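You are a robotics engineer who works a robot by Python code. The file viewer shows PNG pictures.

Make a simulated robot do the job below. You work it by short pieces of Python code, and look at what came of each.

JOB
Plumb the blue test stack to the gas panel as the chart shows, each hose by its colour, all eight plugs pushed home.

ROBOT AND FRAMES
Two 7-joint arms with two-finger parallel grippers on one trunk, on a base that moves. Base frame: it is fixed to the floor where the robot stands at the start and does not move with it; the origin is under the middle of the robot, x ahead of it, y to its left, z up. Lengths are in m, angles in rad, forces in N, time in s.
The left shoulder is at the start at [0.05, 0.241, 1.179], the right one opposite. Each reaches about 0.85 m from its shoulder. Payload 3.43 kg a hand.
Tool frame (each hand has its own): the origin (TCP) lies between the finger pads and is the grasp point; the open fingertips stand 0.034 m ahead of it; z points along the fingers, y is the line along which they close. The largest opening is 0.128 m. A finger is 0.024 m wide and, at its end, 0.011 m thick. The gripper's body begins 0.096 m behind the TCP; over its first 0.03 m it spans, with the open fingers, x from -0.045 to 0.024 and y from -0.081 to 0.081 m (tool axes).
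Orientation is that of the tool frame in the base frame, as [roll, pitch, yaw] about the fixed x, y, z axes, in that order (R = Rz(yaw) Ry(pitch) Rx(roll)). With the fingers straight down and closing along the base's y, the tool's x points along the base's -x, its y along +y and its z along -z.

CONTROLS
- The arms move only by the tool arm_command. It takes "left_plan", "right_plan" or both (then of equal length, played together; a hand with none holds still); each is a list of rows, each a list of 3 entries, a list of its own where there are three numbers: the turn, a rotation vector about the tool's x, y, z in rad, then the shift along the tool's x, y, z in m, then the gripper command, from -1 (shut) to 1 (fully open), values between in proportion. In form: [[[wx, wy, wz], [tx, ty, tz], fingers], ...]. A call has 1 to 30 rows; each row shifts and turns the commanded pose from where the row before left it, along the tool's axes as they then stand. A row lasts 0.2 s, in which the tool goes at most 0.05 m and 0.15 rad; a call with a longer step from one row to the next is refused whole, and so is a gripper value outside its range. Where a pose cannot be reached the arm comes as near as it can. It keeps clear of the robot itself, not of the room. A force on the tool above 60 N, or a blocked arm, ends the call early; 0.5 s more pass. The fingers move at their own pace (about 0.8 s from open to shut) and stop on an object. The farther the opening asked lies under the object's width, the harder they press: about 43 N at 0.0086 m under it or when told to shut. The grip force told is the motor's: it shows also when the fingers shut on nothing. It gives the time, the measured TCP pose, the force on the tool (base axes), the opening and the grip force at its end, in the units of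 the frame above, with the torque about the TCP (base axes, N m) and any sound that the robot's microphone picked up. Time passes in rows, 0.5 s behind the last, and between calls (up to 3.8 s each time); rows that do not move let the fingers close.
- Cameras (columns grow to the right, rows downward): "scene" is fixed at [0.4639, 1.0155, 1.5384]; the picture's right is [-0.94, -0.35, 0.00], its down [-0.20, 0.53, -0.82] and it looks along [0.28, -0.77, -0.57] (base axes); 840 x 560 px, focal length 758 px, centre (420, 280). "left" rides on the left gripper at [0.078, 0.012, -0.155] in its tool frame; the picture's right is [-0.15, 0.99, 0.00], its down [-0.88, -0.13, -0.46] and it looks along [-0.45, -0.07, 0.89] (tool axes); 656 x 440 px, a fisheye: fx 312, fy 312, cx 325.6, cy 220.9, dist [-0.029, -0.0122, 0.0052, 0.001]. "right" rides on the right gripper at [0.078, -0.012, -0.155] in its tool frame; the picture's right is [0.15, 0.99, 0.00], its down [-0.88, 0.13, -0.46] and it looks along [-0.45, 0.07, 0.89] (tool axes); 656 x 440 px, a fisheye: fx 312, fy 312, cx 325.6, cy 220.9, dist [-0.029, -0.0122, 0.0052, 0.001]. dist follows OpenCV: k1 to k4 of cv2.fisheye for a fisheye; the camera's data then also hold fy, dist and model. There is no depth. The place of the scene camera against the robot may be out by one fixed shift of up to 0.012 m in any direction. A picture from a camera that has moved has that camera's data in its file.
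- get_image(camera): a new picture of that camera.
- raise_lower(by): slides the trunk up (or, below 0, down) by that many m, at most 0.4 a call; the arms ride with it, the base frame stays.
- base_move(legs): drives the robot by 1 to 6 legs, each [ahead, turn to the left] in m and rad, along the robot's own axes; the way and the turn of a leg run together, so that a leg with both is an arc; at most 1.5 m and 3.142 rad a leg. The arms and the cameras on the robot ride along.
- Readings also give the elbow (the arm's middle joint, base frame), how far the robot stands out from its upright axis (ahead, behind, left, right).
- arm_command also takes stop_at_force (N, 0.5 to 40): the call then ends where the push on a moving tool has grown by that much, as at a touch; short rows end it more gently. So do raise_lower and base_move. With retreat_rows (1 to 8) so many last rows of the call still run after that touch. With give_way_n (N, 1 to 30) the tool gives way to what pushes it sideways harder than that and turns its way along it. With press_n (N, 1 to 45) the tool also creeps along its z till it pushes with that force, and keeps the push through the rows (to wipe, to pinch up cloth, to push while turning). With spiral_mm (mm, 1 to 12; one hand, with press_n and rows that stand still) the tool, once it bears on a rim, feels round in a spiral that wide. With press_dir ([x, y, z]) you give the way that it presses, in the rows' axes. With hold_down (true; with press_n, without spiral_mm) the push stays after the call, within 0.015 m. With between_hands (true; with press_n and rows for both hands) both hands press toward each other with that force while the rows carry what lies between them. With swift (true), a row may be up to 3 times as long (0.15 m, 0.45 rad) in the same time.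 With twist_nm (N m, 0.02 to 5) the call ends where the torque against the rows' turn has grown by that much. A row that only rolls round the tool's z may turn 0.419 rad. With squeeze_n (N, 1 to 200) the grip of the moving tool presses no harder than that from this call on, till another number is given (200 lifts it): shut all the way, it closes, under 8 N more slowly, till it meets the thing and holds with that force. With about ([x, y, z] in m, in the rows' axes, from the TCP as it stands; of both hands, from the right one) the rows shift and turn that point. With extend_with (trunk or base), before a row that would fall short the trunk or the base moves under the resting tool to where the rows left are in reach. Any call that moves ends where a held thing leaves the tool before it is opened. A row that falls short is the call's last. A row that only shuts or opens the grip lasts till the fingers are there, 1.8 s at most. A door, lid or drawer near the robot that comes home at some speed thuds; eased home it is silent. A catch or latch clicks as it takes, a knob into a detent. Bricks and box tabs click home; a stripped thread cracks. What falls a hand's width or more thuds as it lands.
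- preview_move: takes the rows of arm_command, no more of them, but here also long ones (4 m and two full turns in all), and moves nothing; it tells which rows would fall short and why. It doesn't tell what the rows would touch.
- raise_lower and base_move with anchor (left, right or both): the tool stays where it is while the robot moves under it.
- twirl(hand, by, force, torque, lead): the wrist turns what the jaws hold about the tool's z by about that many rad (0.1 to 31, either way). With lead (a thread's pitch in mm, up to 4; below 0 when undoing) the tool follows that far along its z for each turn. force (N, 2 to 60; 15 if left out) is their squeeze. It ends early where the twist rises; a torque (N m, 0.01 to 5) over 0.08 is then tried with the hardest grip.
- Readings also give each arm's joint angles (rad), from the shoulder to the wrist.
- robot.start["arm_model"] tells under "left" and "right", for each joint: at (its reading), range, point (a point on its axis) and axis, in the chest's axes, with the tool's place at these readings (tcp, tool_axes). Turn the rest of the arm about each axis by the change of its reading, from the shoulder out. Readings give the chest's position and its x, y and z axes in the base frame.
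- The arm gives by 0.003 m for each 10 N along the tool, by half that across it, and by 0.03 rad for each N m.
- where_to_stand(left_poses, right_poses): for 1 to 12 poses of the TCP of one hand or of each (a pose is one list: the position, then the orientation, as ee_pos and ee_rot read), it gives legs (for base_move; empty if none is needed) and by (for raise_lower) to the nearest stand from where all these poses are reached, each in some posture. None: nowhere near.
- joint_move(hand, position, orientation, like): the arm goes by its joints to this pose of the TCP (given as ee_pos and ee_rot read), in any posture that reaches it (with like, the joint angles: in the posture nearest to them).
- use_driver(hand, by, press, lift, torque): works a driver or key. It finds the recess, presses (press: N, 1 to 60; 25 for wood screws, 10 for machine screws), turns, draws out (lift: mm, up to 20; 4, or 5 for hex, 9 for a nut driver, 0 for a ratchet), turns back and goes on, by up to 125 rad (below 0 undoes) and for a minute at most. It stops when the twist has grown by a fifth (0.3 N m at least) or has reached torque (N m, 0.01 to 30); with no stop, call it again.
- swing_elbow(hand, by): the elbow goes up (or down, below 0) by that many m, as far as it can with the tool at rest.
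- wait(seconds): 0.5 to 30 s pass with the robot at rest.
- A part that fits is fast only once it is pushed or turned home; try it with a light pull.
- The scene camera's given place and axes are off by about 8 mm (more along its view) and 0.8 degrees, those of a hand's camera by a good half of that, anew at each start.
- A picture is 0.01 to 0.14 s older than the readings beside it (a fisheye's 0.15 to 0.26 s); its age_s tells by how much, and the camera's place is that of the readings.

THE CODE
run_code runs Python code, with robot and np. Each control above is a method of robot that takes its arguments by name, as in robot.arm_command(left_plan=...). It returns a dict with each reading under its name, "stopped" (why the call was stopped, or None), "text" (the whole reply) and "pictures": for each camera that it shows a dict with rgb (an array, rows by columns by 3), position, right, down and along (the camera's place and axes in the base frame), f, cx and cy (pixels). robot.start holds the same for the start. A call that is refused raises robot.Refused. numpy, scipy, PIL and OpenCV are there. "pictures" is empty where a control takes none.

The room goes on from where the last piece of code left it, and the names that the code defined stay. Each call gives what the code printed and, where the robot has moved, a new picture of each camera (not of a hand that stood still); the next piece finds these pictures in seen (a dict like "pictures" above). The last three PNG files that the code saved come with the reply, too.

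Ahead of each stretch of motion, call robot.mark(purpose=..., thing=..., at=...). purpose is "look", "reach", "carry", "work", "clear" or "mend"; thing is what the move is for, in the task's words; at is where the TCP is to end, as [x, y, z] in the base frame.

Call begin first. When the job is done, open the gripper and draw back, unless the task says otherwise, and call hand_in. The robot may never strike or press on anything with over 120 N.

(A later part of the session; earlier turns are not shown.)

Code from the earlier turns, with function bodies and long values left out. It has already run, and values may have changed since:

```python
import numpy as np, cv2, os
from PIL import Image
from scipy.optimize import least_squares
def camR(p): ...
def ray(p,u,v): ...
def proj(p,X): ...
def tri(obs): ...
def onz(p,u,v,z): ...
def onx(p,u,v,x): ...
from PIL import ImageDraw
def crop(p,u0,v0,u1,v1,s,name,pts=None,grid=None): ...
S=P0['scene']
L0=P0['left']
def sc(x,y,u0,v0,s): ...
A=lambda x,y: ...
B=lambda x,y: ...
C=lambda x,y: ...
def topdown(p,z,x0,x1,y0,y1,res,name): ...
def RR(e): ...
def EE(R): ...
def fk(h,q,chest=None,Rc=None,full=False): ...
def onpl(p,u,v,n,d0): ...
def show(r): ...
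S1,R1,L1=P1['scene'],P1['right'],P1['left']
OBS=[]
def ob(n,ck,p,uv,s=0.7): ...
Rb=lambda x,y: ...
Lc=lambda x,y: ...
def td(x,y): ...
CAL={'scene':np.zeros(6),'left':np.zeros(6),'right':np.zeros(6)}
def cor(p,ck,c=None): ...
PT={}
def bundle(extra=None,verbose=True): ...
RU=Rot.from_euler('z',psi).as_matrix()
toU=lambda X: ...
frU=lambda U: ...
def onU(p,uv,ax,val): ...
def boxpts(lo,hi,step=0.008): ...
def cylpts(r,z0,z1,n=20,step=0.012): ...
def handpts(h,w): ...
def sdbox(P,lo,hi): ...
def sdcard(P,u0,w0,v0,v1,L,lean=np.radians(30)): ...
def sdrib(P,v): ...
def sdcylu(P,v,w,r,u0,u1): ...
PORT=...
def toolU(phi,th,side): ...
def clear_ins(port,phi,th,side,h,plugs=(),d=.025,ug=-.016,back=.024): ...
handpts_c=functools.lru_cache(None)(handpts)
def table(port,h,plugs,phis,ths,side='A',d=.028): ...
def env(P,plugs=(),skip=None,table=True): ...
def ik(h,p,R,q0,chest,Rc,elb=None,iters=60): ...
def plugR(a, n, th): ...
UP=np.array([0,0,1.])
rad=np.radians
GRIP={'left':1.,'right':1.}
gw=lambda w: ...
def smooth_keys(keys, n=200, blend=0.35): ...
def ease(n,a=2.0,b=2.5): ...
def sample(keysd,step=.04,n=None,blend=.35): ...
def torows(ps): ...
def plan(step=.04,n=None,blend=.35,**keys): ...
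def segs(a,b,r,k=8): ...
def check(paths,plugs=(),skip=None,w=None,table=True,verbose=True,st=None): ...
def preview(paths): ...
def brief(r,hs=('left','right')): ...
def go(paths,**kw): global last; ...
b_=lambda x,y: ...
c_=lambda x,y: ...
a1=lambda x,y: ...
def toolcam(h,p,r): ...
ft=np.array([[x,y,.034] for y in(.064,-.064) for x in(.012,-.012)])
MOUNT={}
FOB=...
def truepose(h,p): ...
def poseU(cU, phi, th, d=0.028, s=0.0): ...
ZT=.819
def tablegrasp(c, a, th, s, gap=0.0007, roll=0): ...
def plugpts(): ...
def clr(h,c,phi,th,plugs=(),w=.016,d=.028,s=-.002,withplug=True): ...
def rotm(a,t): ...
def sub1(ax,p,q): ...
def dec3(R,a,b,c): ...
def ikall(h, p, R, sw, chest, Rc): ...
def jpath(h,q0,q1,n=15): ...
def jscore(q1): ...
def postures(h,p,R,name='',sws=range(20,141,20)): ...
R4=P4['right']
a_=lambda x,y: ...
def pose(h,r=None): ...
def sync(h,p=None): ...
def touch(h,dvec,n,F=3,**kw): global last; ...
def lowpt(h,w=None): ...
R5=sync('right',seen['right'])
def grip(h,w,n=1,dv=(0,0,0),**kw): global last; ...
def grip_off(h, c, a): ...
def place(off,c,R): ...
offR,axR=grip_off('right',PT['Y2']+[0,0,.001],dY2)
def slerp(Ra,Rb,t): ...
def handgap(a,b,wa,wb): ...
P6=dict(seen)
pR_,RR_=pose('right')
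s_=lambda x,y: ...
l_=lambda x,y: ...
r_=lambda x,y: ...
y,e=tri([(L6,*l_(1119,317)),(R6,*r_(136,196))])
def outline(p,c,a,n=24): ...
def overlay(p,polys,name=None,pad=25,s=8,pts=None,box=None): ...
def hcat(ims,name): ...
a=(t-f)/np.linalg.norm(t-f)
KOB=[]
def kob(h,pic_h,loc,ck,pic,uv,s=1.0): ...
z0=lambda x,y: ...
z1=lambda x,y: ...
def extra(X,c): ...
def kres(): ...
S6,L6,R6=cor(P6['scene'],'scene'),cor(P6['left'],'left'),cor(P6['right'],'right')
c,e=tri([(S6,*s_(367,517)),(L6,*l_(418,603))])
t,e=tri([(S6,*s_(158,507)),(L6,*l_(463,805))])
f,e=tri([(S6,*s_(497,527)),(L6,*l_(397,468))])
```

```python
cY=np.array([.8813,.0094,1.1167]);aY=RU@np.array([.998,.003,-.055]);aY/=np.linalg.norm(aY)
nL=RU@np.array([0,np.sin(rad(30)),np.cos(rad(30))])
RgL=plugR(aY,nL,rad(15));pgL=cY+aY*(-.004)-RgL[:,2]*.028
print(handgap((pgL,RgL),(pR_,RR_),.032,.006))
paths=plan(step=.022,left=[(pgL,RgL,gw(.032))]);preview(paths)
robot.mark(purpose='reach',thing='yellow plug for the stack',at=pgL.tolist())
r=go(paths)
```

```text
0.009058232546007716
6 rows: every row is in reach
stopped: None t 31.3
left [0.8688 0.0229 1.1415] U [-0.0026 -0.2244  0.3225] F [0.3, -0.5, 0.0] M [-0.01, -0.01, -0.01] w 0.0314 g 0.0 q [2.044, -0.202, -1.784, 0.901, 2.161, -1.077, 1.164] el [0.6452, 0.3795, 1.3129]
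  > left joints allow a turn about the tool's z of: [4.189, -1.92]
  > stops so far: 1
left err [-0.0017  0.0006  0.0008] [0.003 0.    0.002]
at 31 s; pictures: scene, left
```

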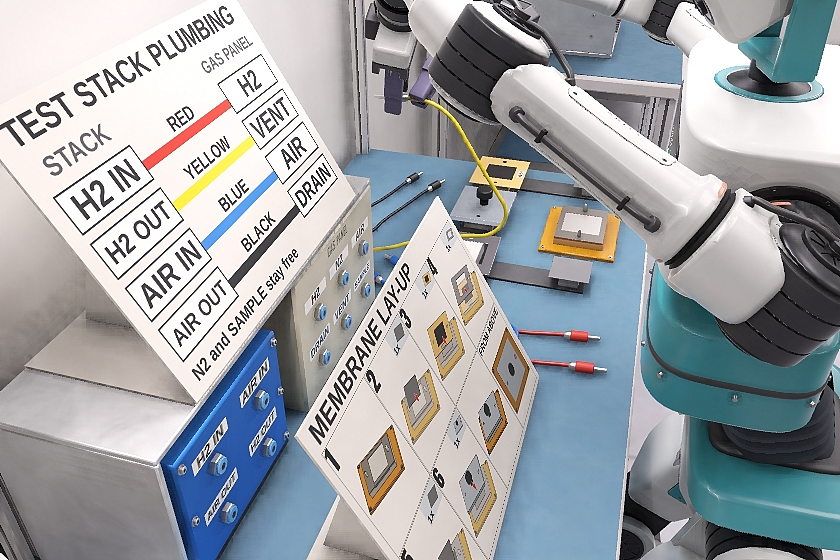

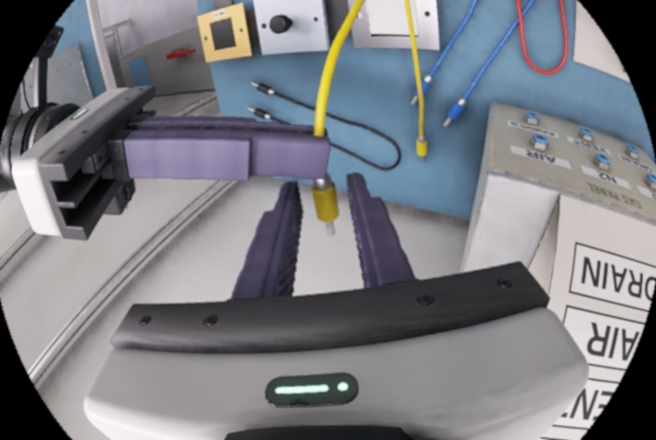

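```python
L7=sync('left',seen['left']);R7=sync('right')
def outline(p,c,a,n=24):
    a=np.array(a)/np.linalg.norm(a);e1=np.cross(a,[.1,.2,1]);e1/=np.linalg.norm(e1);e2=np.cross(a,e1);t=np.linspace(0,2*np.pi,n,endpoint=False);out=[]
    for s0,r0,s1,r1 in((-.0125,.008,.0125,.008),(.0125,.003,.030,.003),(-.0215,.0045,-.0125,.006)):
        P=np.vstack([c+a*s+r*(np.outer(np.cos(t),e1)+np.outer(np.sin(t),e2)) for s,r in((s0,r0),(s1,r1))]);uv=proj(p,P).astype(np.float32);out.append(cv2.convexHull(uv)[:,0])
    return out
pL_,RL_=pose('left');print(RL_.T@(cY-pL_),RL_.T@aY)
tips=np.array([pL_+RL_@[x,y,.034] for x in(.012,-.012) for y in(.016,-.016)])
hcat([overlay(cor(L7,'left'),outline(cor(L7,'left'),cY,aY),pad=25,s=6,pts=proj(cor(L7,'left'),tips)),overlay(cor(R7,'right'),outline(cor(R7,'right'),cY,aY),pad=40,s=5,pts=proj(cor(R7,'right'),tips)),overlay(cor(seen['scene'],'scene'),outline(S6,cY,aY),pad=12,s=7,pts=proj(S6,tips))],'a.png')
```

```text
[-0.0048  0.0002  0.029 ] [-0.9655 -0.0036  0.2605]
box 271 147 6
box 258 171 5
box 360 76 7
at 31 s; pictures: t.png, a.png
```

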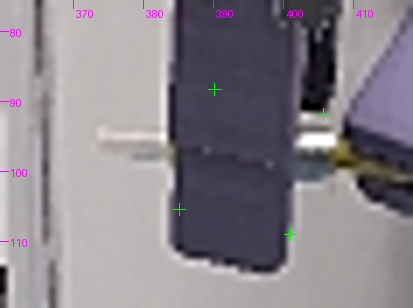

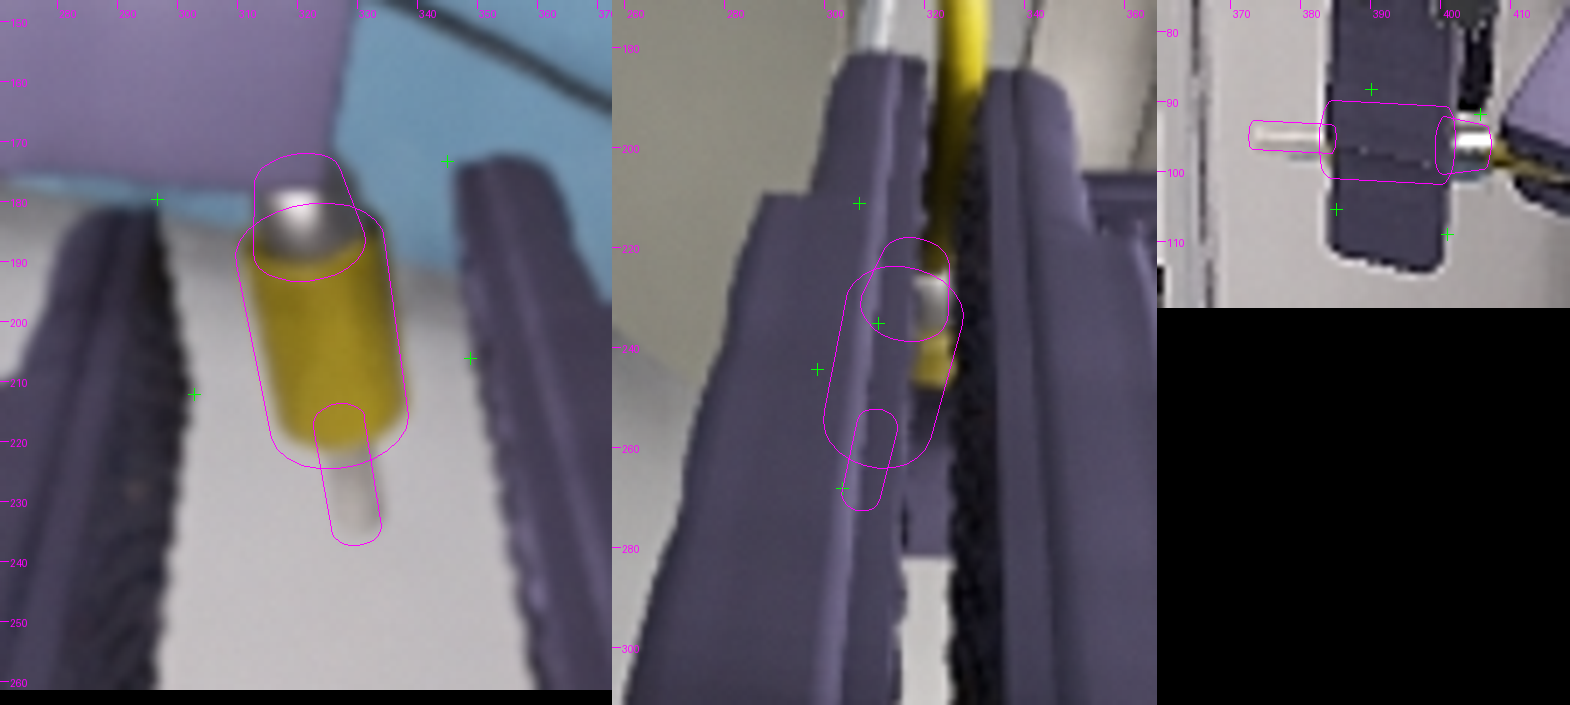

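```python
if os.path.exists('t.png'): os.remove('t.png')
_crop=crop
def overlay(p,polys,name=None,pad=25,s=8,pts=None,box=None):
    al=np.vstack(polys if pts is None else polys+[np.atleast_2d(pts)]);H,W=p['rgb'].shape[:2]
    u0,v0=np.maximum(al.min(0)-pad,0).astype(int);u1,v1=np.minimum(al.max(0)+pad,[W,H]).astype(int)
    if box: u0,v0,u1,v1=box
    im=crop(p,u0,v0,u1,v1,s,'/tmp/t.bmp',pts);d=ImageDraw.Draw(im)
    for q in polys:
        xy=[((u-u0+.5)*s,(v-v0+.5)*s) for u,v in q];d.line(xy+xy[:1],fill=(255,0,255))
    print('box',u0,v0,s)
    if name: im.save(name)
    return im
robot.mark(purpose='reach',thing='yellow plug for the stack',at=(pL_+RL_[:,2]*.0012).tolist())
r=grip('left',0,dv=RL_[:,2]*.0012)
```

```text
stopped: None t 32.1
left [0.8705 0.0227 1.1397] U [-0.0009 -0.2247  0.3207] F [0.5, 1.3, 0.3] M [0.05, 0.0, 0.0] w 0.0145 g 42.6 q [2.042, -0.202, -1.784, 0.899, 2.159, -1.077, 1.162] el [0.6452, 0.3795, 1.3129]
  > left joints allow a turn about the tool's z of: [4.189, -1.92]
  > stops so far: 1
at 32 s; pictures: scene, left
```

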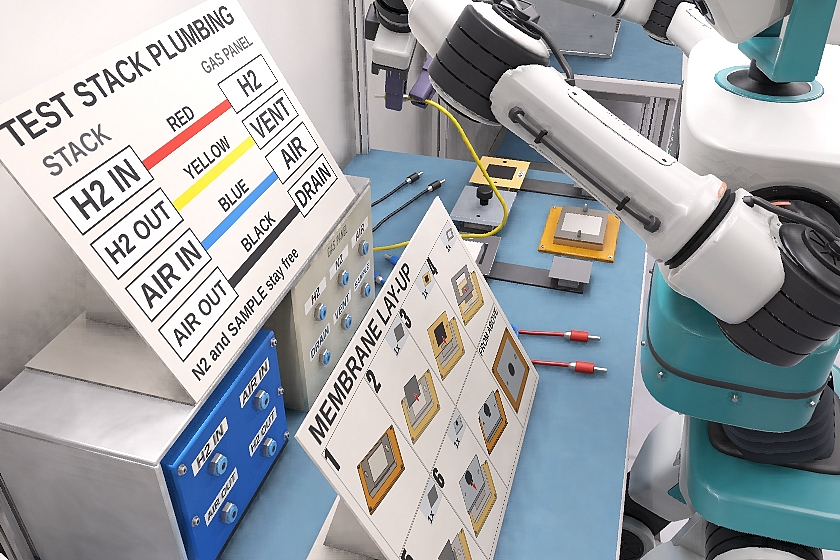

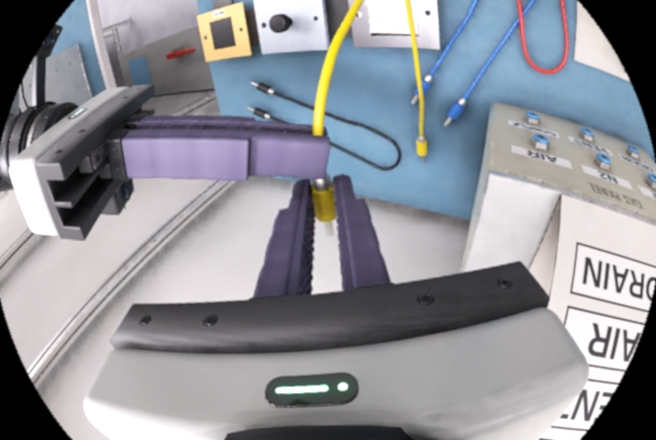

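```python
L8=sync('left',seen['left']);sync('right')
pL_,RL_=pose('left');pR_,RR_=pose('right')
OFF={'left':(RL_.T@(cY-pL_)*[1,0,1],RL_.T@aY*[1,0,1])};print(OFF)
def held(h,cU,phi,yaw=0,pitch=0):
    # tool pose that puts the held plug's middle at cU, tip along +u
    off,ax=OFF[h];th=np.arctan2(ax[2],-ax[0])
    R=RU@rotm([0,0,1],rad(yaw))@rotm([0,1,0],rad(pitch))@toolU(rad(phi),th,'A');return frU(cU)-R@off,R
def delay(path,k,g=None): return [path[0]]+[(path[0][0],path[0][1],path[0][2] if g is None else g)]*k+path[1:]
def pad(paths):
    n=max(len(p) for p in paths.values());return {h:p+[p[-1]]*(n-len(p)) for h,p in paths.items()}
Rpre=RU@toolU(rad(-15),rad(20),'A');ppre=frU([.085,-.285,.13])
GRIP['right']=gw(.028)
pr_=plan(step=.035,right=[(pR_-RR_[:,2]*.055,RR_,gw(.03)),(frU([.05,-.31,.24]),slerp(RR_,Rpre,.6),gw(.034)),(ppre,Rpre,gw(.036))])['right']
pl_=plan(step=.025,left=[(*held('left',[-.035,-.09,.29],18),-1)])['left']
paths=pad({'right':delay(pr_,2),'left':delay(pl_,4)})
check(paths,w=.015,verbose=False);preview(paths)
print([round(handgap(a,b,.015,.03),3) for a,b in zip(paths['left'],paths['right'])])
```

```text
{'left': (array([-0.0037,  0.    ,  0.028 ]), array([-0.9651, -0.    ,  0.2619]))}
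right min body 0.090 fing 0.088 arm 0.184 ikerr 0.0000 end q [ 1.56  0.85 -1.62  1.39  1.62 -1.09  0.56] elbow [ 0.6225 -0.2444  1.1783]
left min body 0.092 fing 0.062 arm 0.081 ikerr 0.0000 end q [ 2.24  0.18 -1.88  1.52  2.08 -1.09  1.29] elbow [0.6128 0.4955 1.3669]
13 rows: every row is in reach
[np.float64(0.005), np.float64(0.005), np.float64(0.005), np.float64(0.007), np.float64(0.018), np.float64(0.028), np.float64(0.035), np.float64(0.072), np.float64(0.112), np.float64(0.13), np.float64(0.135), np.float64(0.141), np.float64(0.143), np.float64(0.141)]
at 32 s; pictures: scene
```

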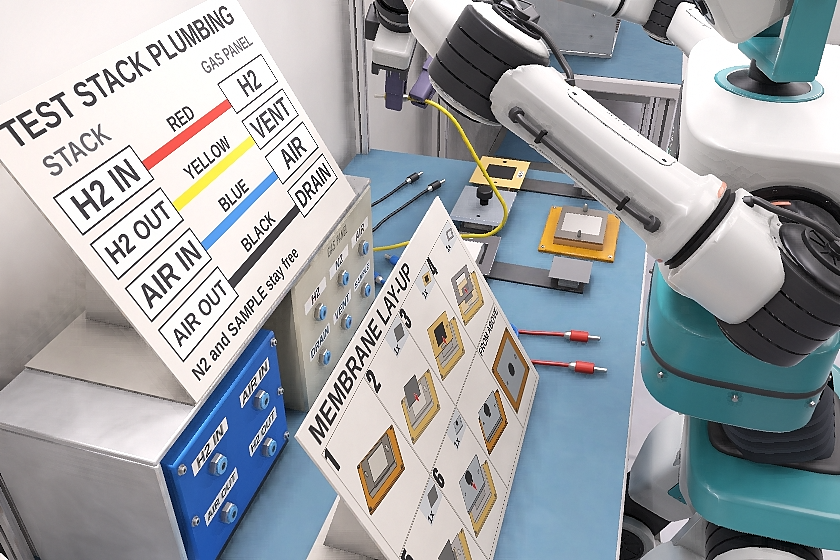

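```python
robot.mark(purpose='reach',thing='yellow plug for the gas panel',at=ppre.tolist())
r=go(paths)
```

```text
stopped: None t 35.8
right [ 0.9612 -0.0324  0.9498] U [ 0.0863 -0.2852  0.1308] F [-1.0, -0.6, 0.0] M [0.0, 0.06, 0.02] w 0.0364 g 0.1 q [1.569, 0.843, -1.635, 1.386, 1.616, -1.075, 0.569] el [0.6223, -0.2422, 1.1806]
left [0.8189 0.1641 1.1341] U [-0.0438 -0.0804  0.3151] F [-0.5, 0.4, 0.0] M [0.02, -0.07, -0.02] w 0.0145 g 42.9 q [2.225, 0.19, -1.874, 1.517, 2.07, -1.094, 1.29] el [0.615, 0.4961, 1.3663]
  > left joints allow a turn about the tool's z of: [4.363, -2.094]
  > right joints allow a turn about the tool's z of: [2.443, -3.491]
  > stops so far: 1
right err [ 0.0013 -0.0001  0.0008] [-0.002 -0.001 -0.003]
left err [0.002  0.0017 0.0003] [-0.002  0.002 -0.003]
at 36 s; pictures: scene, right, left
```

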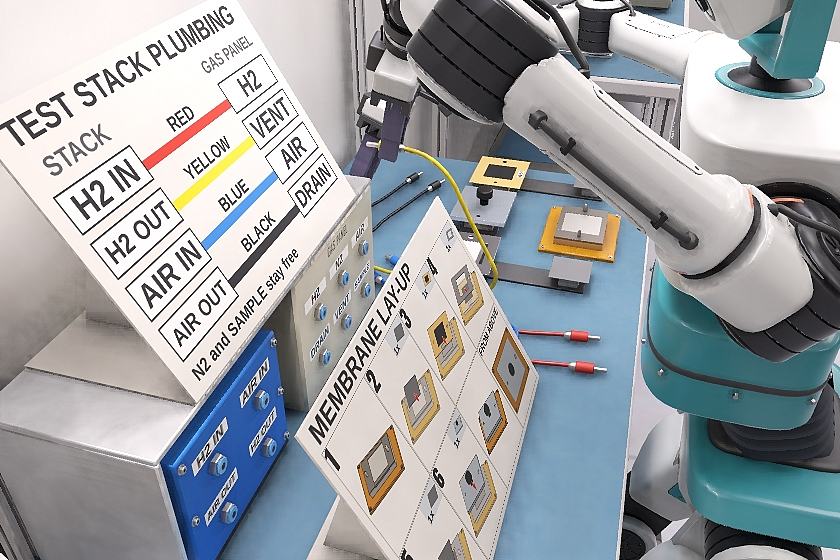

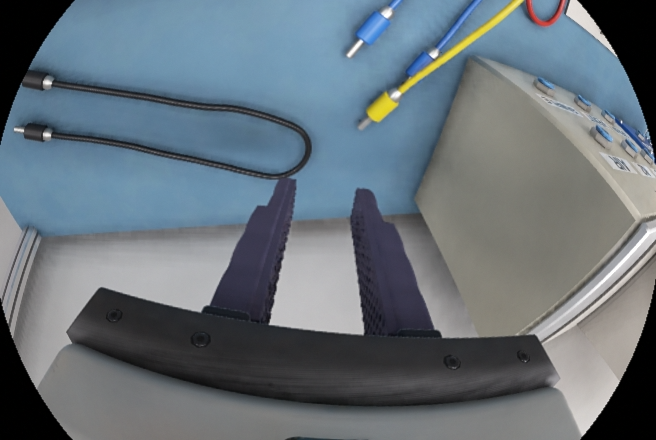

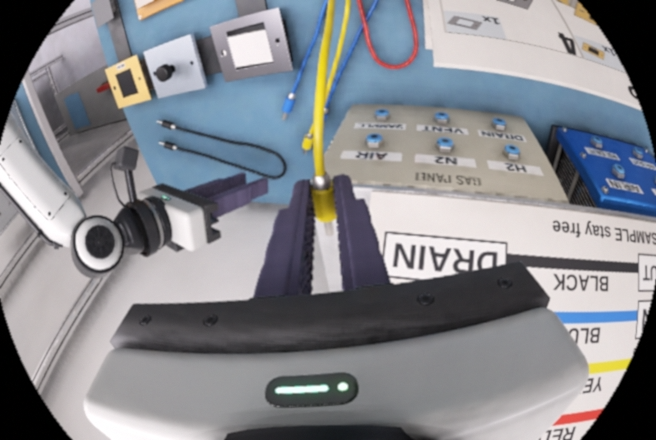

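```python
P9=dict(seen);sync('left',P9['left']);sync('right',P9['right'])
hcat([crop(P9['right'],335,0,475,140,6,'/tmp/t.bmp'),crop(P9['left'],270,80,345,170,9,'/tmp/t.bmp')],'a.png')
```

```text
at 36 s; pictures: a.png
```

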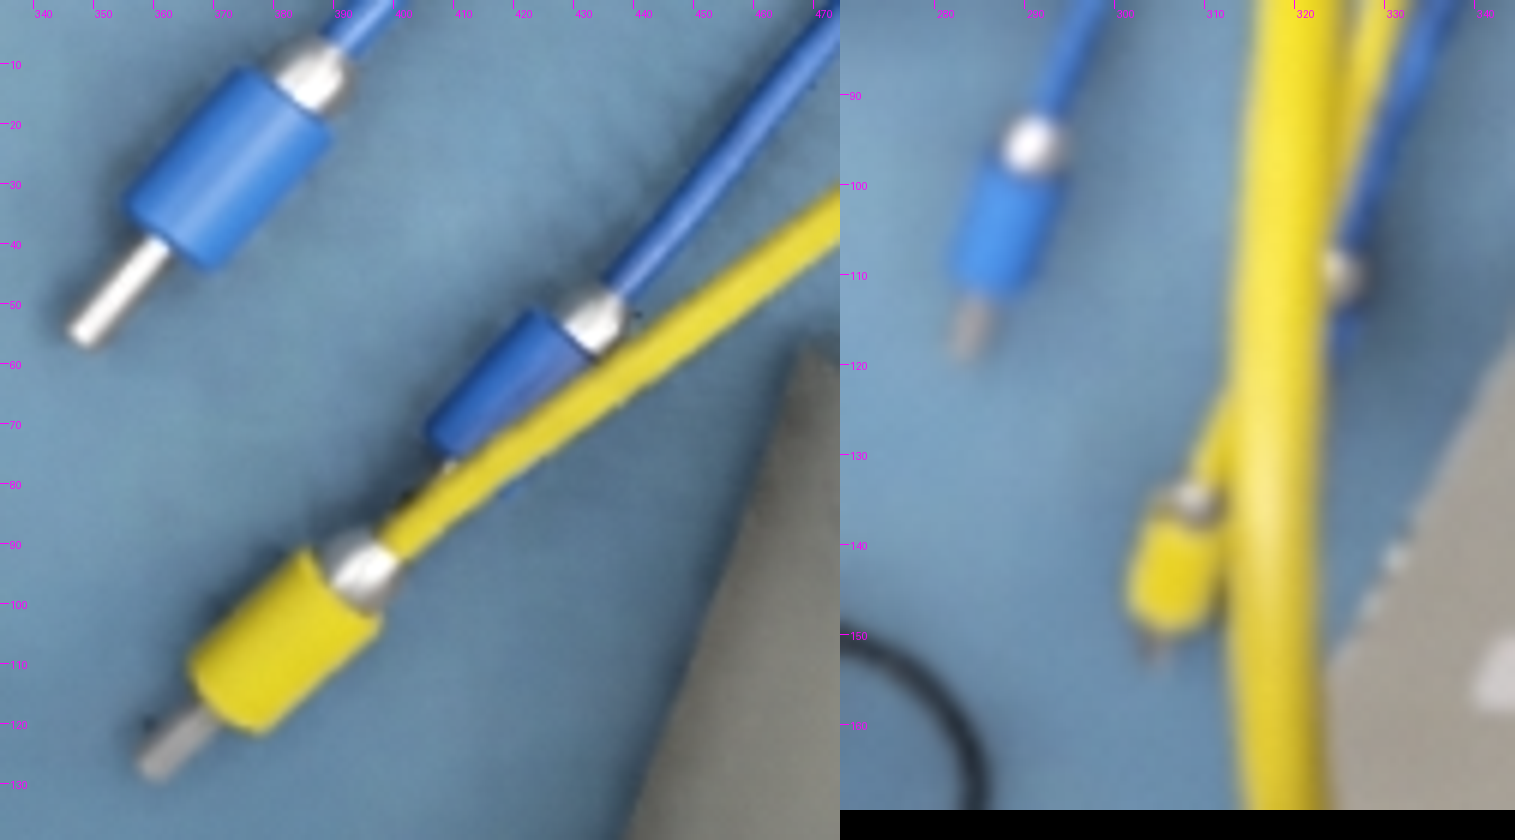

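```python
DIM=dict(L=.0125,r=.0078,tip=.030)
def hulls(p,c,a,dim=None,n=32):
    dim=dim or DIM;a=np.array(a)/np.linalg.norm(a);e1=np.cross(a,[.1,.2,1]);e1/=np.linalg.norm(e1);e2=np.cross(a,e1);t=np.linspace(0,2*np.pi,n,endpoint=False);out=[];L,r=dim['L'],dim['r']
    for s0,r0,s1,r1 in((-L,r,L,r),(L,.0028,dim['tip'],.0028),(-L-.009,.0042,-L,.0058)):
        P=np.vstack([c+a*s+rr*(np.outer(np.cos(t),e1)+np.outer(np.sin(t),e2)) for s,rr in((s0,r0),(s1,r1))]);uv=proj(p,P);out.append(uv[cv2.convexHull(uv.astype(np.float32),returnPoints=False)[:,0]])
    return out
outline=hulls
def sdpoly(H,Q):
    a=H;b=np.roll(H,-1,0);t=b-a;ln=np.linalg.norm(t,axis=1);k=ln>1e-6;a=a[k];t=t[k]/ln[k,None];n=np.stack([t[:,1],-t[:,0]],1)
    if ((H.mean(0)-a)*n).sum(1).mean()>0: n=-n
    return ((Q[:,None]-a[None])*n[None]).sum(2).max(1)
def score(rgb,col):
    f=rgb.astype(np.float32);r,g,b=f[...,0],f[...,1],f[...,2];s=r+g+b+20
    return {'yellow':((r+g)/2-b)/s,'blue':(b-r)/s,'red':(r-(g+b)/2)/s,'black':-(g+b)/510}[col]
def blob(p,seed,col,R=32,thr=None,up=4):
    H,W=p['rgb'].shape[:2];u0,v0=max(int(seed[0])-R,0),max(int(seed[1])-R,0);im=cv2.resize(p['rgb'][v0:int(seed[1])+R,u0:int(seed[0])+R],None,fx=up,fy=up,interpolation=cv2.INTER_CUBIC)
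    s=score(im,col);x,y=int((seed[0]-u0+.5)*up),int((seed[1]-v0+.5)*up);fg=np.median(s[y-8:y+8,x-8:x+8]);bg=np.median(s)
    m=(s>(thr if thr is not None else (fg+bg)/2)).astype(np.uint8);m=cv2.morphologyEx(m,cv2.MORPH_CLOSE,np.ones((5,5),np.uint8));n,lab=cv2.connectedComponents(m)
    cs,_=cv2.findContours((lab==lab[y,x]).astype(np.uint8),cv2.RETR_EXTERNAL,cv2.CHAIN_APPROX_NONE);c=max(cs,key=len)[::3,0]
    return (c+.5)/up-.5+[u0,v0]
def avec(yaw,pit): return np.array([np.cos(yaw)*np.cos(pit),np.sin(yaw)*np.cos(pit),np.sin(pit)])
def lowest(c,a): 
    h=np.sqrt(1-a[2]**2);return min(c[2]-abs(a[2])*DIM['L']-DIM['r']*h,c[2]+a[2]*DIM['tip']-.0028*h)
def fitplug(views,c0,yaw,pit,tips=(),ontable=True,flat=False,dims=False):
    x=np.r_[c0,yaw,pit,DIM['L'],DIM['r'],DIM['tip']]
    for it in range(3):
        keep=[]
        for p,Q in views:
            H=hulls(p,x[:3],avec(*x[3:5]));k=(sdpoly(H[1],Q)>1)&(sdpoly(H[2],Q)>1.5)&(np.abs(sdpoly(H[0],Q))<(6,3,2)[it]);keep.append(Q[k])
        def f(x):
            dim=dict(L=x[5],r=x[6],tip=x[7]);a=avec(*x[3:5]);r=[sdpoly(hulls(p,x[:3],a,dim)[0],Q)*np.sqrt(12/max(len(Q),1))/.5 for (p,_),Q in zip(views,keep)]
            r+=[(proj(p,x[:3]+a*s if s is not None else x[:3]+a*x[7])-uv)/sg for p,uv,s,sg in tips]
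            if ontable: r.append([(lowest(x[:3],a)-ZT)/.0005])
            if flat: r.append([x[4]/.01])
            r.append((x[5:]-[DIM['L'],DIM['r'],DIM['tip']])/(.003 if dims else 1e-5));return np.concatenate(r)
        s=least_squares(f,x,x_scale=[1e-3]*3+[.03]*2+[1e-3]*3,loss='soft_l1',diff_step=None);x=s.x
    sd=np.sqrt(np.diag(np.linalg.inv(s.jac.T@s.jac)))
    print('c',x[:3],'U',toU(x[:3]),'yaw %.1f pitch %.1f'%tuple(np.degrees(x[3:5])),'dims',x[5:],'cost %.1f'%s.cost,'sd',sd[:5]);return x[:3],avec(*x[3:5]),keep
ZT=.8197
R9,L9=cor(P9['right'],'right'),cor(P9['left'],'left');r_=lambda x,y:sc(x,y,335,0,6);l_=lambda x,y:sc(x-840,y,270,80,9)
cb,ab,kb=fitplug([(R9,blob(R9,r_(228,168),'blue'))],PT['B2'],-.43,0,tips=[(R9,r_(80,343),None,.5)],flat=True,dims=True)
vw=[(R9,blob(R9,r_(285,640),'yellow')),(L9,blob(L9,l_(1175,570),'yellow',R=12,thr=.07))]
c1,a1_,k1=fitplug(vw[:1],tri([(R9,*r_(285,640)),(L9,*l_(1175,570))])[0],-.5,-.2,tips=[(R9,r_(150,767),None,.7),(L9,l_(1153,655),None,1.5),(L9,l_(1175,570),0,1.),(L9,l_(1192,500),-.018,1.)])
hcat([overlay(R9,hulls(R9,cb,ab),pad=6,s=9),overlay(R9,hulls(R9,c1,a1_),pad=6,s=9),overlay(L9,hulls(L9,c1,a1_),pad=8,s=10)],'a.png')
```

```text
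c [0.8791 0.0142 0.8275] U [ 0.0072 -0.2337  0.0085] yaw -25.4 pitch -0.0 dims [0.0132 0.0085 0.0303] cost 2.3 sd [0.0003 0.0003 0.0005 0.0124 0.01  ]
c [0.9457 0.041  0.8306] U [ 0.0753 -0.211   0.0116] yaw -22.3 pitch -14.2 dims [0.0125 0.0078 0.03  ] cost 5.6 sd [0.0005 0.0005 0.0007 0.0343 0.0482]
box 339 0 9
box 351 81 9
box 293 122 10
at 36 s; pictures: a.png
```

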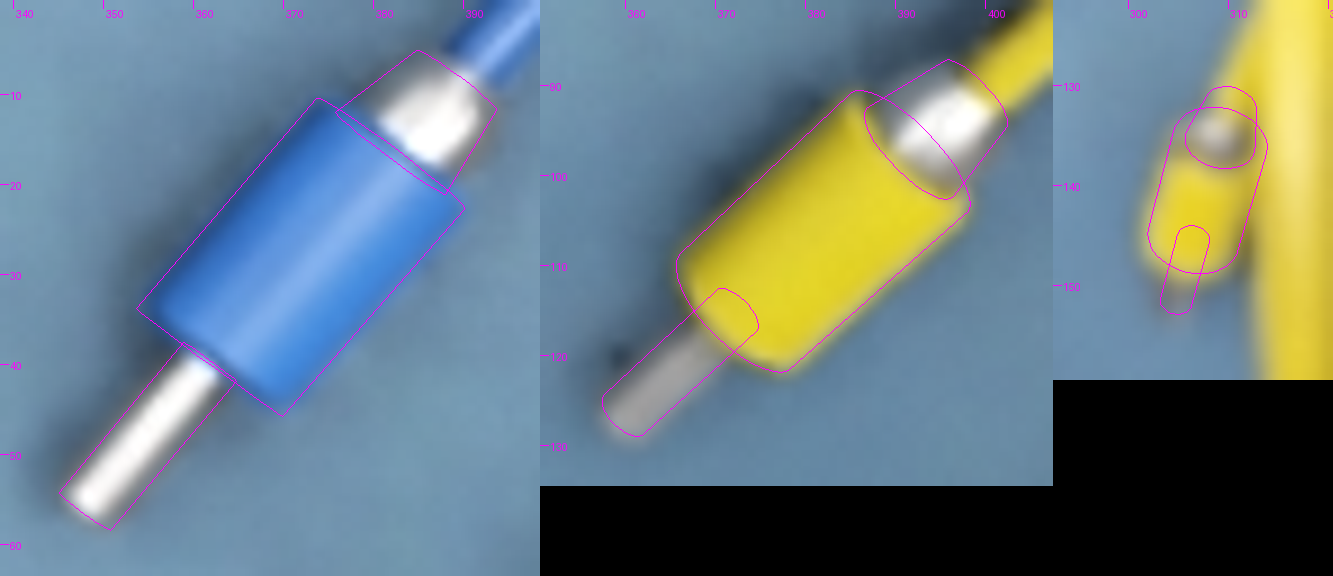

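```python
_env0=env
def env(P,plugs=(),skip=None,table=True):
    D=_env0(P,plugs,skip,table);D['unit']=np.minimum(sdbox(P,[.012,-.134,0],[.26,.417,.21]),sdbox(P,[.011,-.143,.205],[.26,.419,.214]));return D
def grasp(c,a,th,roll,s=-.003,d=.028,wopen=.026,gap=.0008):
    n=UP-a*a[2];n/=np.linalg.norm(n);n=rotm(a,rad(roll))@n;R=plugR(a,n,rad(th));p=c+a*s-R[:,2]*d
    low=min((p+R@[x,y,.0335])[2] for x in(.012,-.012) for y in(wopen/2+.009,-wopen/2-.009))
    if low<ZT+gap: p=p+R[:,2]*((ZT+gap-low)/R[2,2])
    return p,R
for roll in(6,10,13,16):
    p,R=grasp(c1,a1_,18,roll,s=-.002);f,b=handpts_c('right',.026);D=env(toU(b@R.T+p));k=min(D,key=lambda k:D[k].min())
    print(roll,R[:,2].round(2),'off',R.T@(c1-p),k,D[k].min())
pgR,RgR=grasp(c1,a1_,18,12,s=-.002)
paths=plan(step=.025,right=[(pgR-RgR[:,2]*.055,RgR,gw(.03)),(pgR-RgR[:,2]*.012,RgR,gw(.027))]);check(paths,table=False);preview(paths)
print(handgap(pose('left'),(pgR,RgR),.015,.03))
```

```text
6 [ 0.1   0.07 -0.99] off [-0.0019  0.      0.0286] unit 0.003533953108869836
10 [ 0.13  0.13 -0.98] off [-0.0019  0.      0.0286] unit 0.01155592299497299
13 [ 0.15  0.17 -0.97] off [-0.0019 -0.      0.0289] unit 0.017746376170105826
16 [ 0.17  0.21 -0.96] off [-0.0019 -0.      0.0299] unit 0.024196468077948508
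r 0 [ 0.087 -0.285  0.131] body 0.089 unit fing 0.114 unit arm 0.183 unit e 0.000 [ 1.57  0.84 -1.63  1.39  1.62 -1.08  0.57]
r 1 [ 0.085 -0.282  0.129] body 0.084 unit fing 0.110 unit arm 0.178 unit e 0.000 [ 1.57  0.83 -1.64  1.39  1.61 -1.09  0.61]
r 2 [ 0.082 -0.274  0.124] body 0.074 unit fing 0.103 unit arm 0.168 unit e 0.000 [ 1.58  0.81 -1.65  1.39  1.61 -1.1   0.69]
r 3 [ 0.079 -0.265  0.119] body 0.063 unit fing 0.095 unit arm 0.157 unit e 0.000 [ 1.58  0.78 -1.66  1.38  1.6  -1.13  0.78]
r 4 [ 0.075 -0.257  0.114] body 0.052 unit fing 0.087 unit arm 0.146 unit e 0.000 [ 1.58  0.75 -1.67  1.37  1.6  -1.15  0.86]
r 5 [ 0.072 -0.248  0.109] body 0.042 unit fing 0.079 unit arm 0.135 unit e 0.000 [ 1.58  0.72 -1.68  1.36  1.6  -1.17  0.94]
r 6 [ 0.068 -0.24   0.104] body 0.033 unit fing 0.071 unit arm 0.124 unit e 0.000 [ 1.58  0.69 -1.69  1.35  1.61 -1.19  1.02]
r 7 [ 0.065 -0.231  0.099] body 0.024 unit fing 0.063 unit arm 0.114 unit e 0.000 [ 1.57  0.66 -1.7   1.33  1.62 -1.21  1.09]
r 8 [ 0.062 -0.223  0.091] body 0.017 unit fing 0.056 unit arm 0.103 unit e 0.000 [ 1.56  0.63 -1.7   1.31  1.62 -1.22  1.15]
r 9 [ 0.064 -0.219  0.071] body 0.015 unit fing 0.053 unit arm 0.087 unit e 0.000 [ 1.53  0.61 -1.71  1.27  1.62 -1.2   1.16]
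r 10 [ 0.067 -0.217  0.057] body 0.015 unit fing 0.051 unit arm 0.076 unit e 0.000 [ 1.51  0.59 -1.72  1.25  1.61 -1.17  1.15]
r 11 [ 0.068 -0.216  0.051] body 0.015 unit fing 0.050 unit arm 0.072 unit e 0.000 [ 1.5   0.58 -1.72  1.24  1.6  -1.16  1.15]
right min body 0.015 fing 0.050 arm 0.072 ikerr 0.0000 end q [ 1.5   0.58 -1.72  1.24  1.6  -1.16  1.15] elbow [ 0.6683 -0.1772  1.1604]
11 rows: every row is in reach
0.10958208591724553
at 36 s; pictures: scene
```

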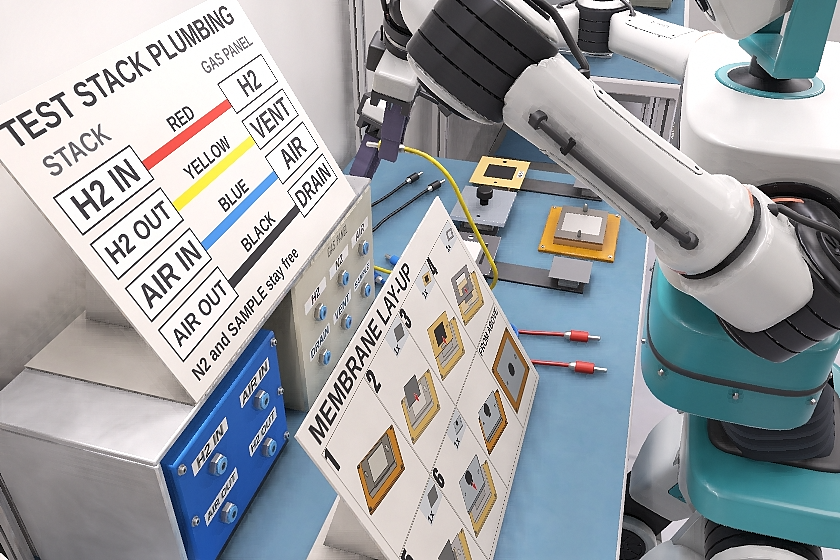

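```python
robot.mark(purpose='reach',thing='yellow plug for the gas panel',at=pgR.tolist())
r=go(paths)
R10=sync('right');R10c=cor(R10,'right')
c2,a2,_=fitplug([(R9,vw[0][1]),(R10c,blob(R10c,proj(R10c,c1),'yellow',thr=.1))],c1,*np.radians([-22,-14]),tips=[(R9,r_(150,767),None,.7)])
hcat([overlay(R10c,hulls(R10c,c2,a2),pad=35,s=7)],'a.png')
```

```text
stopped: None t 38.3
right [0.9368 0.0341 0.8687] U [ 0.066  -0.2173  0.0497] F [-0.8, 0.4, 0.9] M [0.01, -0.03, 0.01] w 0.0276 g 0.0 q [1.513, 0.579, -1.747, 1.237, 1.621, -1.155, 1.143] el [0.6671, -0.1742, 1.1615]
  > right joints allow a turn about the tool's z of: [1.745, -4.014]
  > stops so far: 1
right err [-0.0015 -0.0014 -0.0015] [-0.006  0.005  0.002]
c [0.9431 0.0394 0.834 ] U [ 0.0726 -0.2124  0.015 ] yaw -20.9 pitch -19.2 dims [0.0125 0.0078 0.03  ] cost 25.3 sd [0.0004 0.0002 0.0005 0.0196 0.0401]
box 275 135 7
at 38 s; pictures: scene, right, a.png
```

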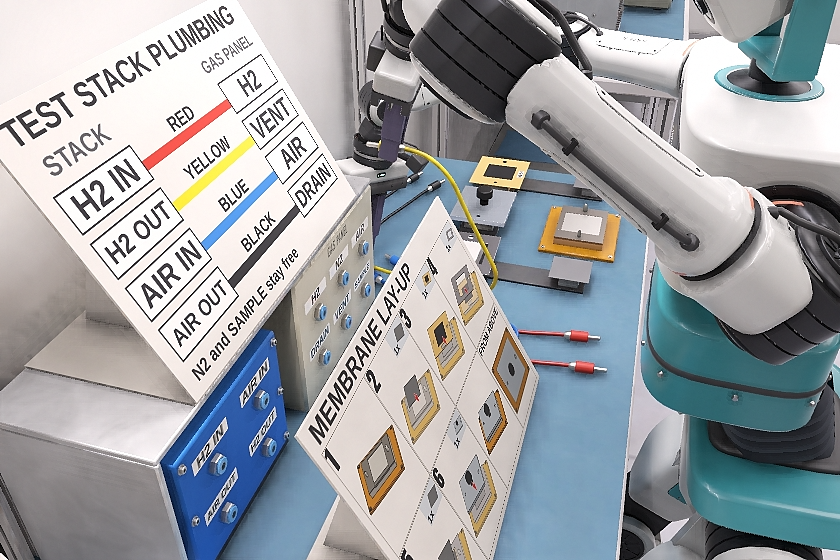

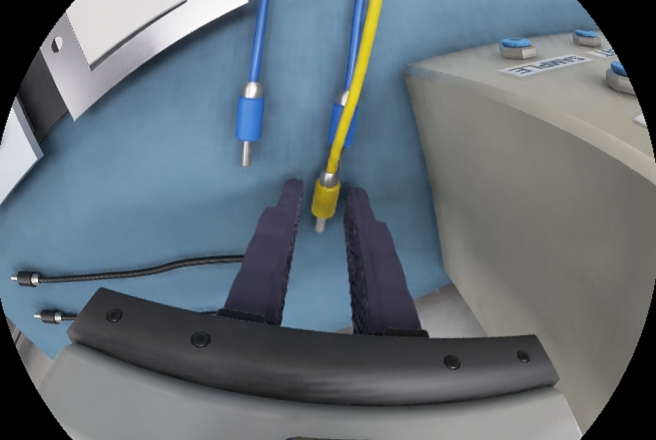

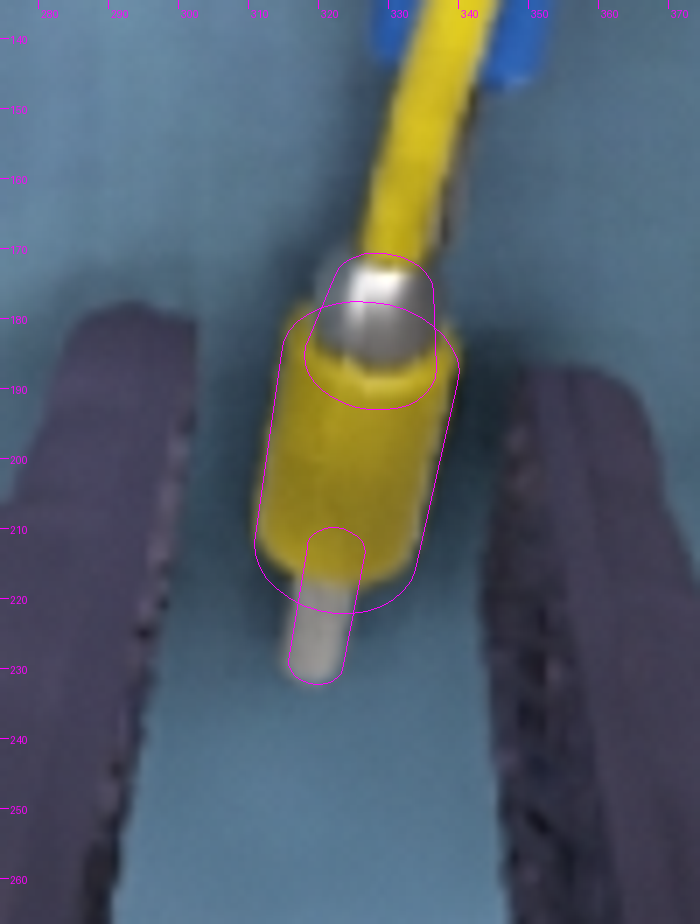

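```python
R5c=cor(R5,'right');R4c=cor(R4,'right')
hcat([overlay(R10c,hulls(R10c,cb,ab),pad=6,s=8),overlay(R10c,hulls(R10c,c1,a1_),pad=8,s=8),overlay(R5c,hulls(R5c,cb,ab),pad=6,s=7)],'a.png')
```

```text
box 229 76 8
box 305 161 8
box 406 113 7
at 38 s; pictures: a.png
```

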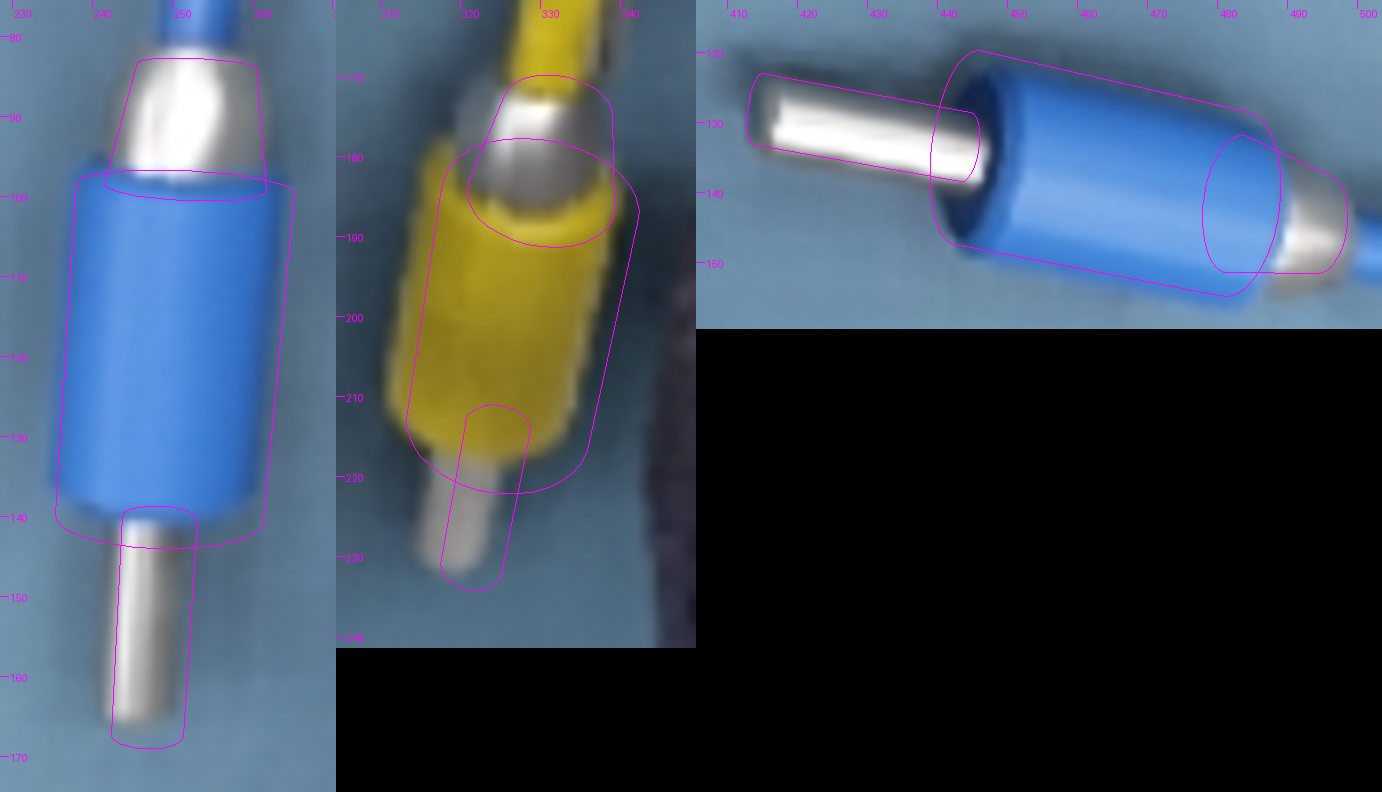

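```python
c3=c1-a1_*.0012-RgR[:,1]*.0015
pR_,RR_=pose('right');print(RR_.T@(c3-pR_),RR_.T@a1_)
pg3,_=grasp(c3,a1_,18,12,s=-.002,gap=.0012);print(pg3-pR_)
r=touch('right',pg3-pR_,4,3);print(lowpt('right'))
if not r['stopped']: r=grip('right',0,squeeze_n=200)
```

```text
[-0.0014  0.0009  0.0401] [-0.9515  0.0028  0.3077]
[ 0.0013  0.0025 -0.0107]
stopped: stopped in row 4 (right hand): the force on the tool changed by as much as was asked; the commanded pose now lies on the row's line, as far along as the tool got t 39.8
right [0.9381 0.0383 0.8576] U [ 0.0675 -0.2132  0.0386] F [-0.5, 0.6, 0.7] M [0.02, 0.04, -0.02] w 0.0276 g 0.0 q [1.494, 0.565, -1.747, 1.22, 1.611, -1.141, 1.141] el [0.672, -0.1737, 1.1566]
  > right joints allow a turn about the tool's z of: [1.745, -4.014]
  > stops so far: 1
  > stopped in row 4 (right hand): the force on the tool changed by as much as was asked; the commanded pose now lies on the row's line, as far along as the tool got
0.8193254739869131
at 40 s; pictures: scene, right
```

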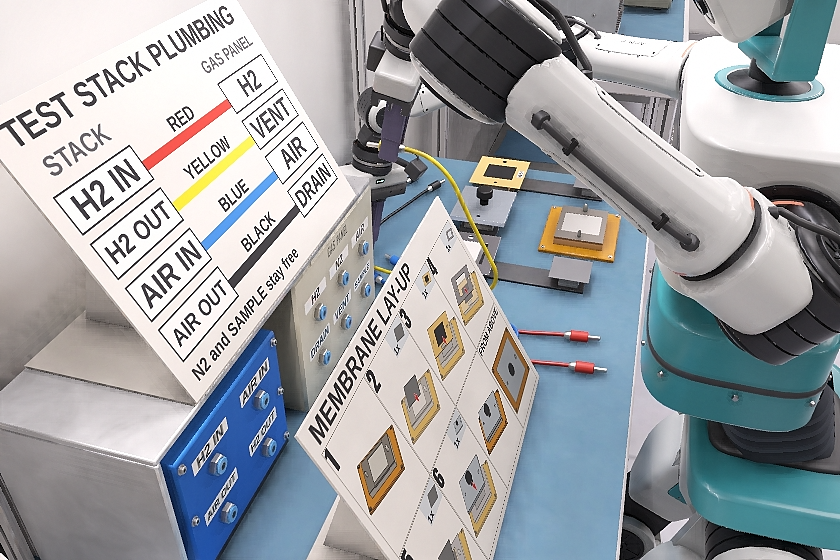

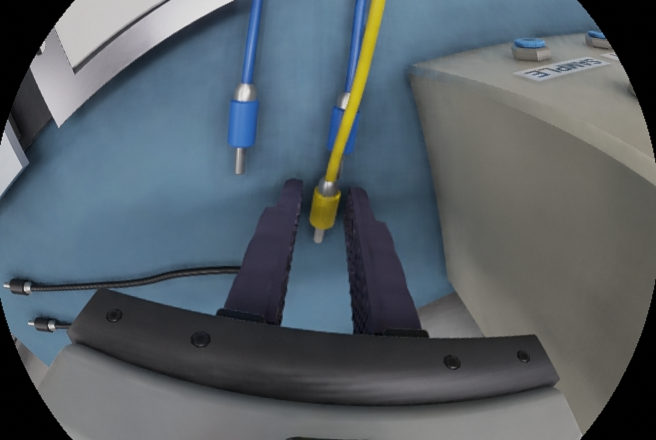

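```python
R11=sync('right',seen['right'])
r=grip('right',0,squeeze_n=200)
R12=sync('right');pR_,RR_=pose('right')
def inhand(h,pic):
    q=cor(MOUNT[h],h);q=dict(q);q['rgb']=pic['rgb'];return q
offR=RR_.T@(c3-pR_)*[1,0,1];axR=RR_.T@a1_*[1,0,1];print(offR,axR)
T12=inhand('right',R12);T11=inhand('right',R11);TL=inhand('left',P9['left'])
hcat([overlay(T11,hulls(T11,offR,axR),pad=14,s=8),overlay(T12,hulls(T12,offR,axR),pad=14,s=8),overlay(TL,hulls(TL,*OFF['left']),pad=14,s=8)],'a.png')
```

```text
stopped: None t 40.6
right [0.9381 0.0382 0.8576] U [ 0.0675 -0.2133  0.0386] F [0.6, 0.0, 0.6] M [-0.02, 0.02, 0.01] w 0.0145 g 43.2 q [1.494, 0.565, -1.747, 1.22, 1.611, -1.141, 1.141] el [0.672, -0.1737, 1.1566]
  > right joints allow a turn about the tool's z of: [1.745, -4.014]
  > stops so far: 1
[-0.0016  0.      0.0294] [-0.9515  0.      0.3077]
box 295 159 8
box 295 159 8
box 295 157 8
at 41 s; pictures: scene, right, a.png
```

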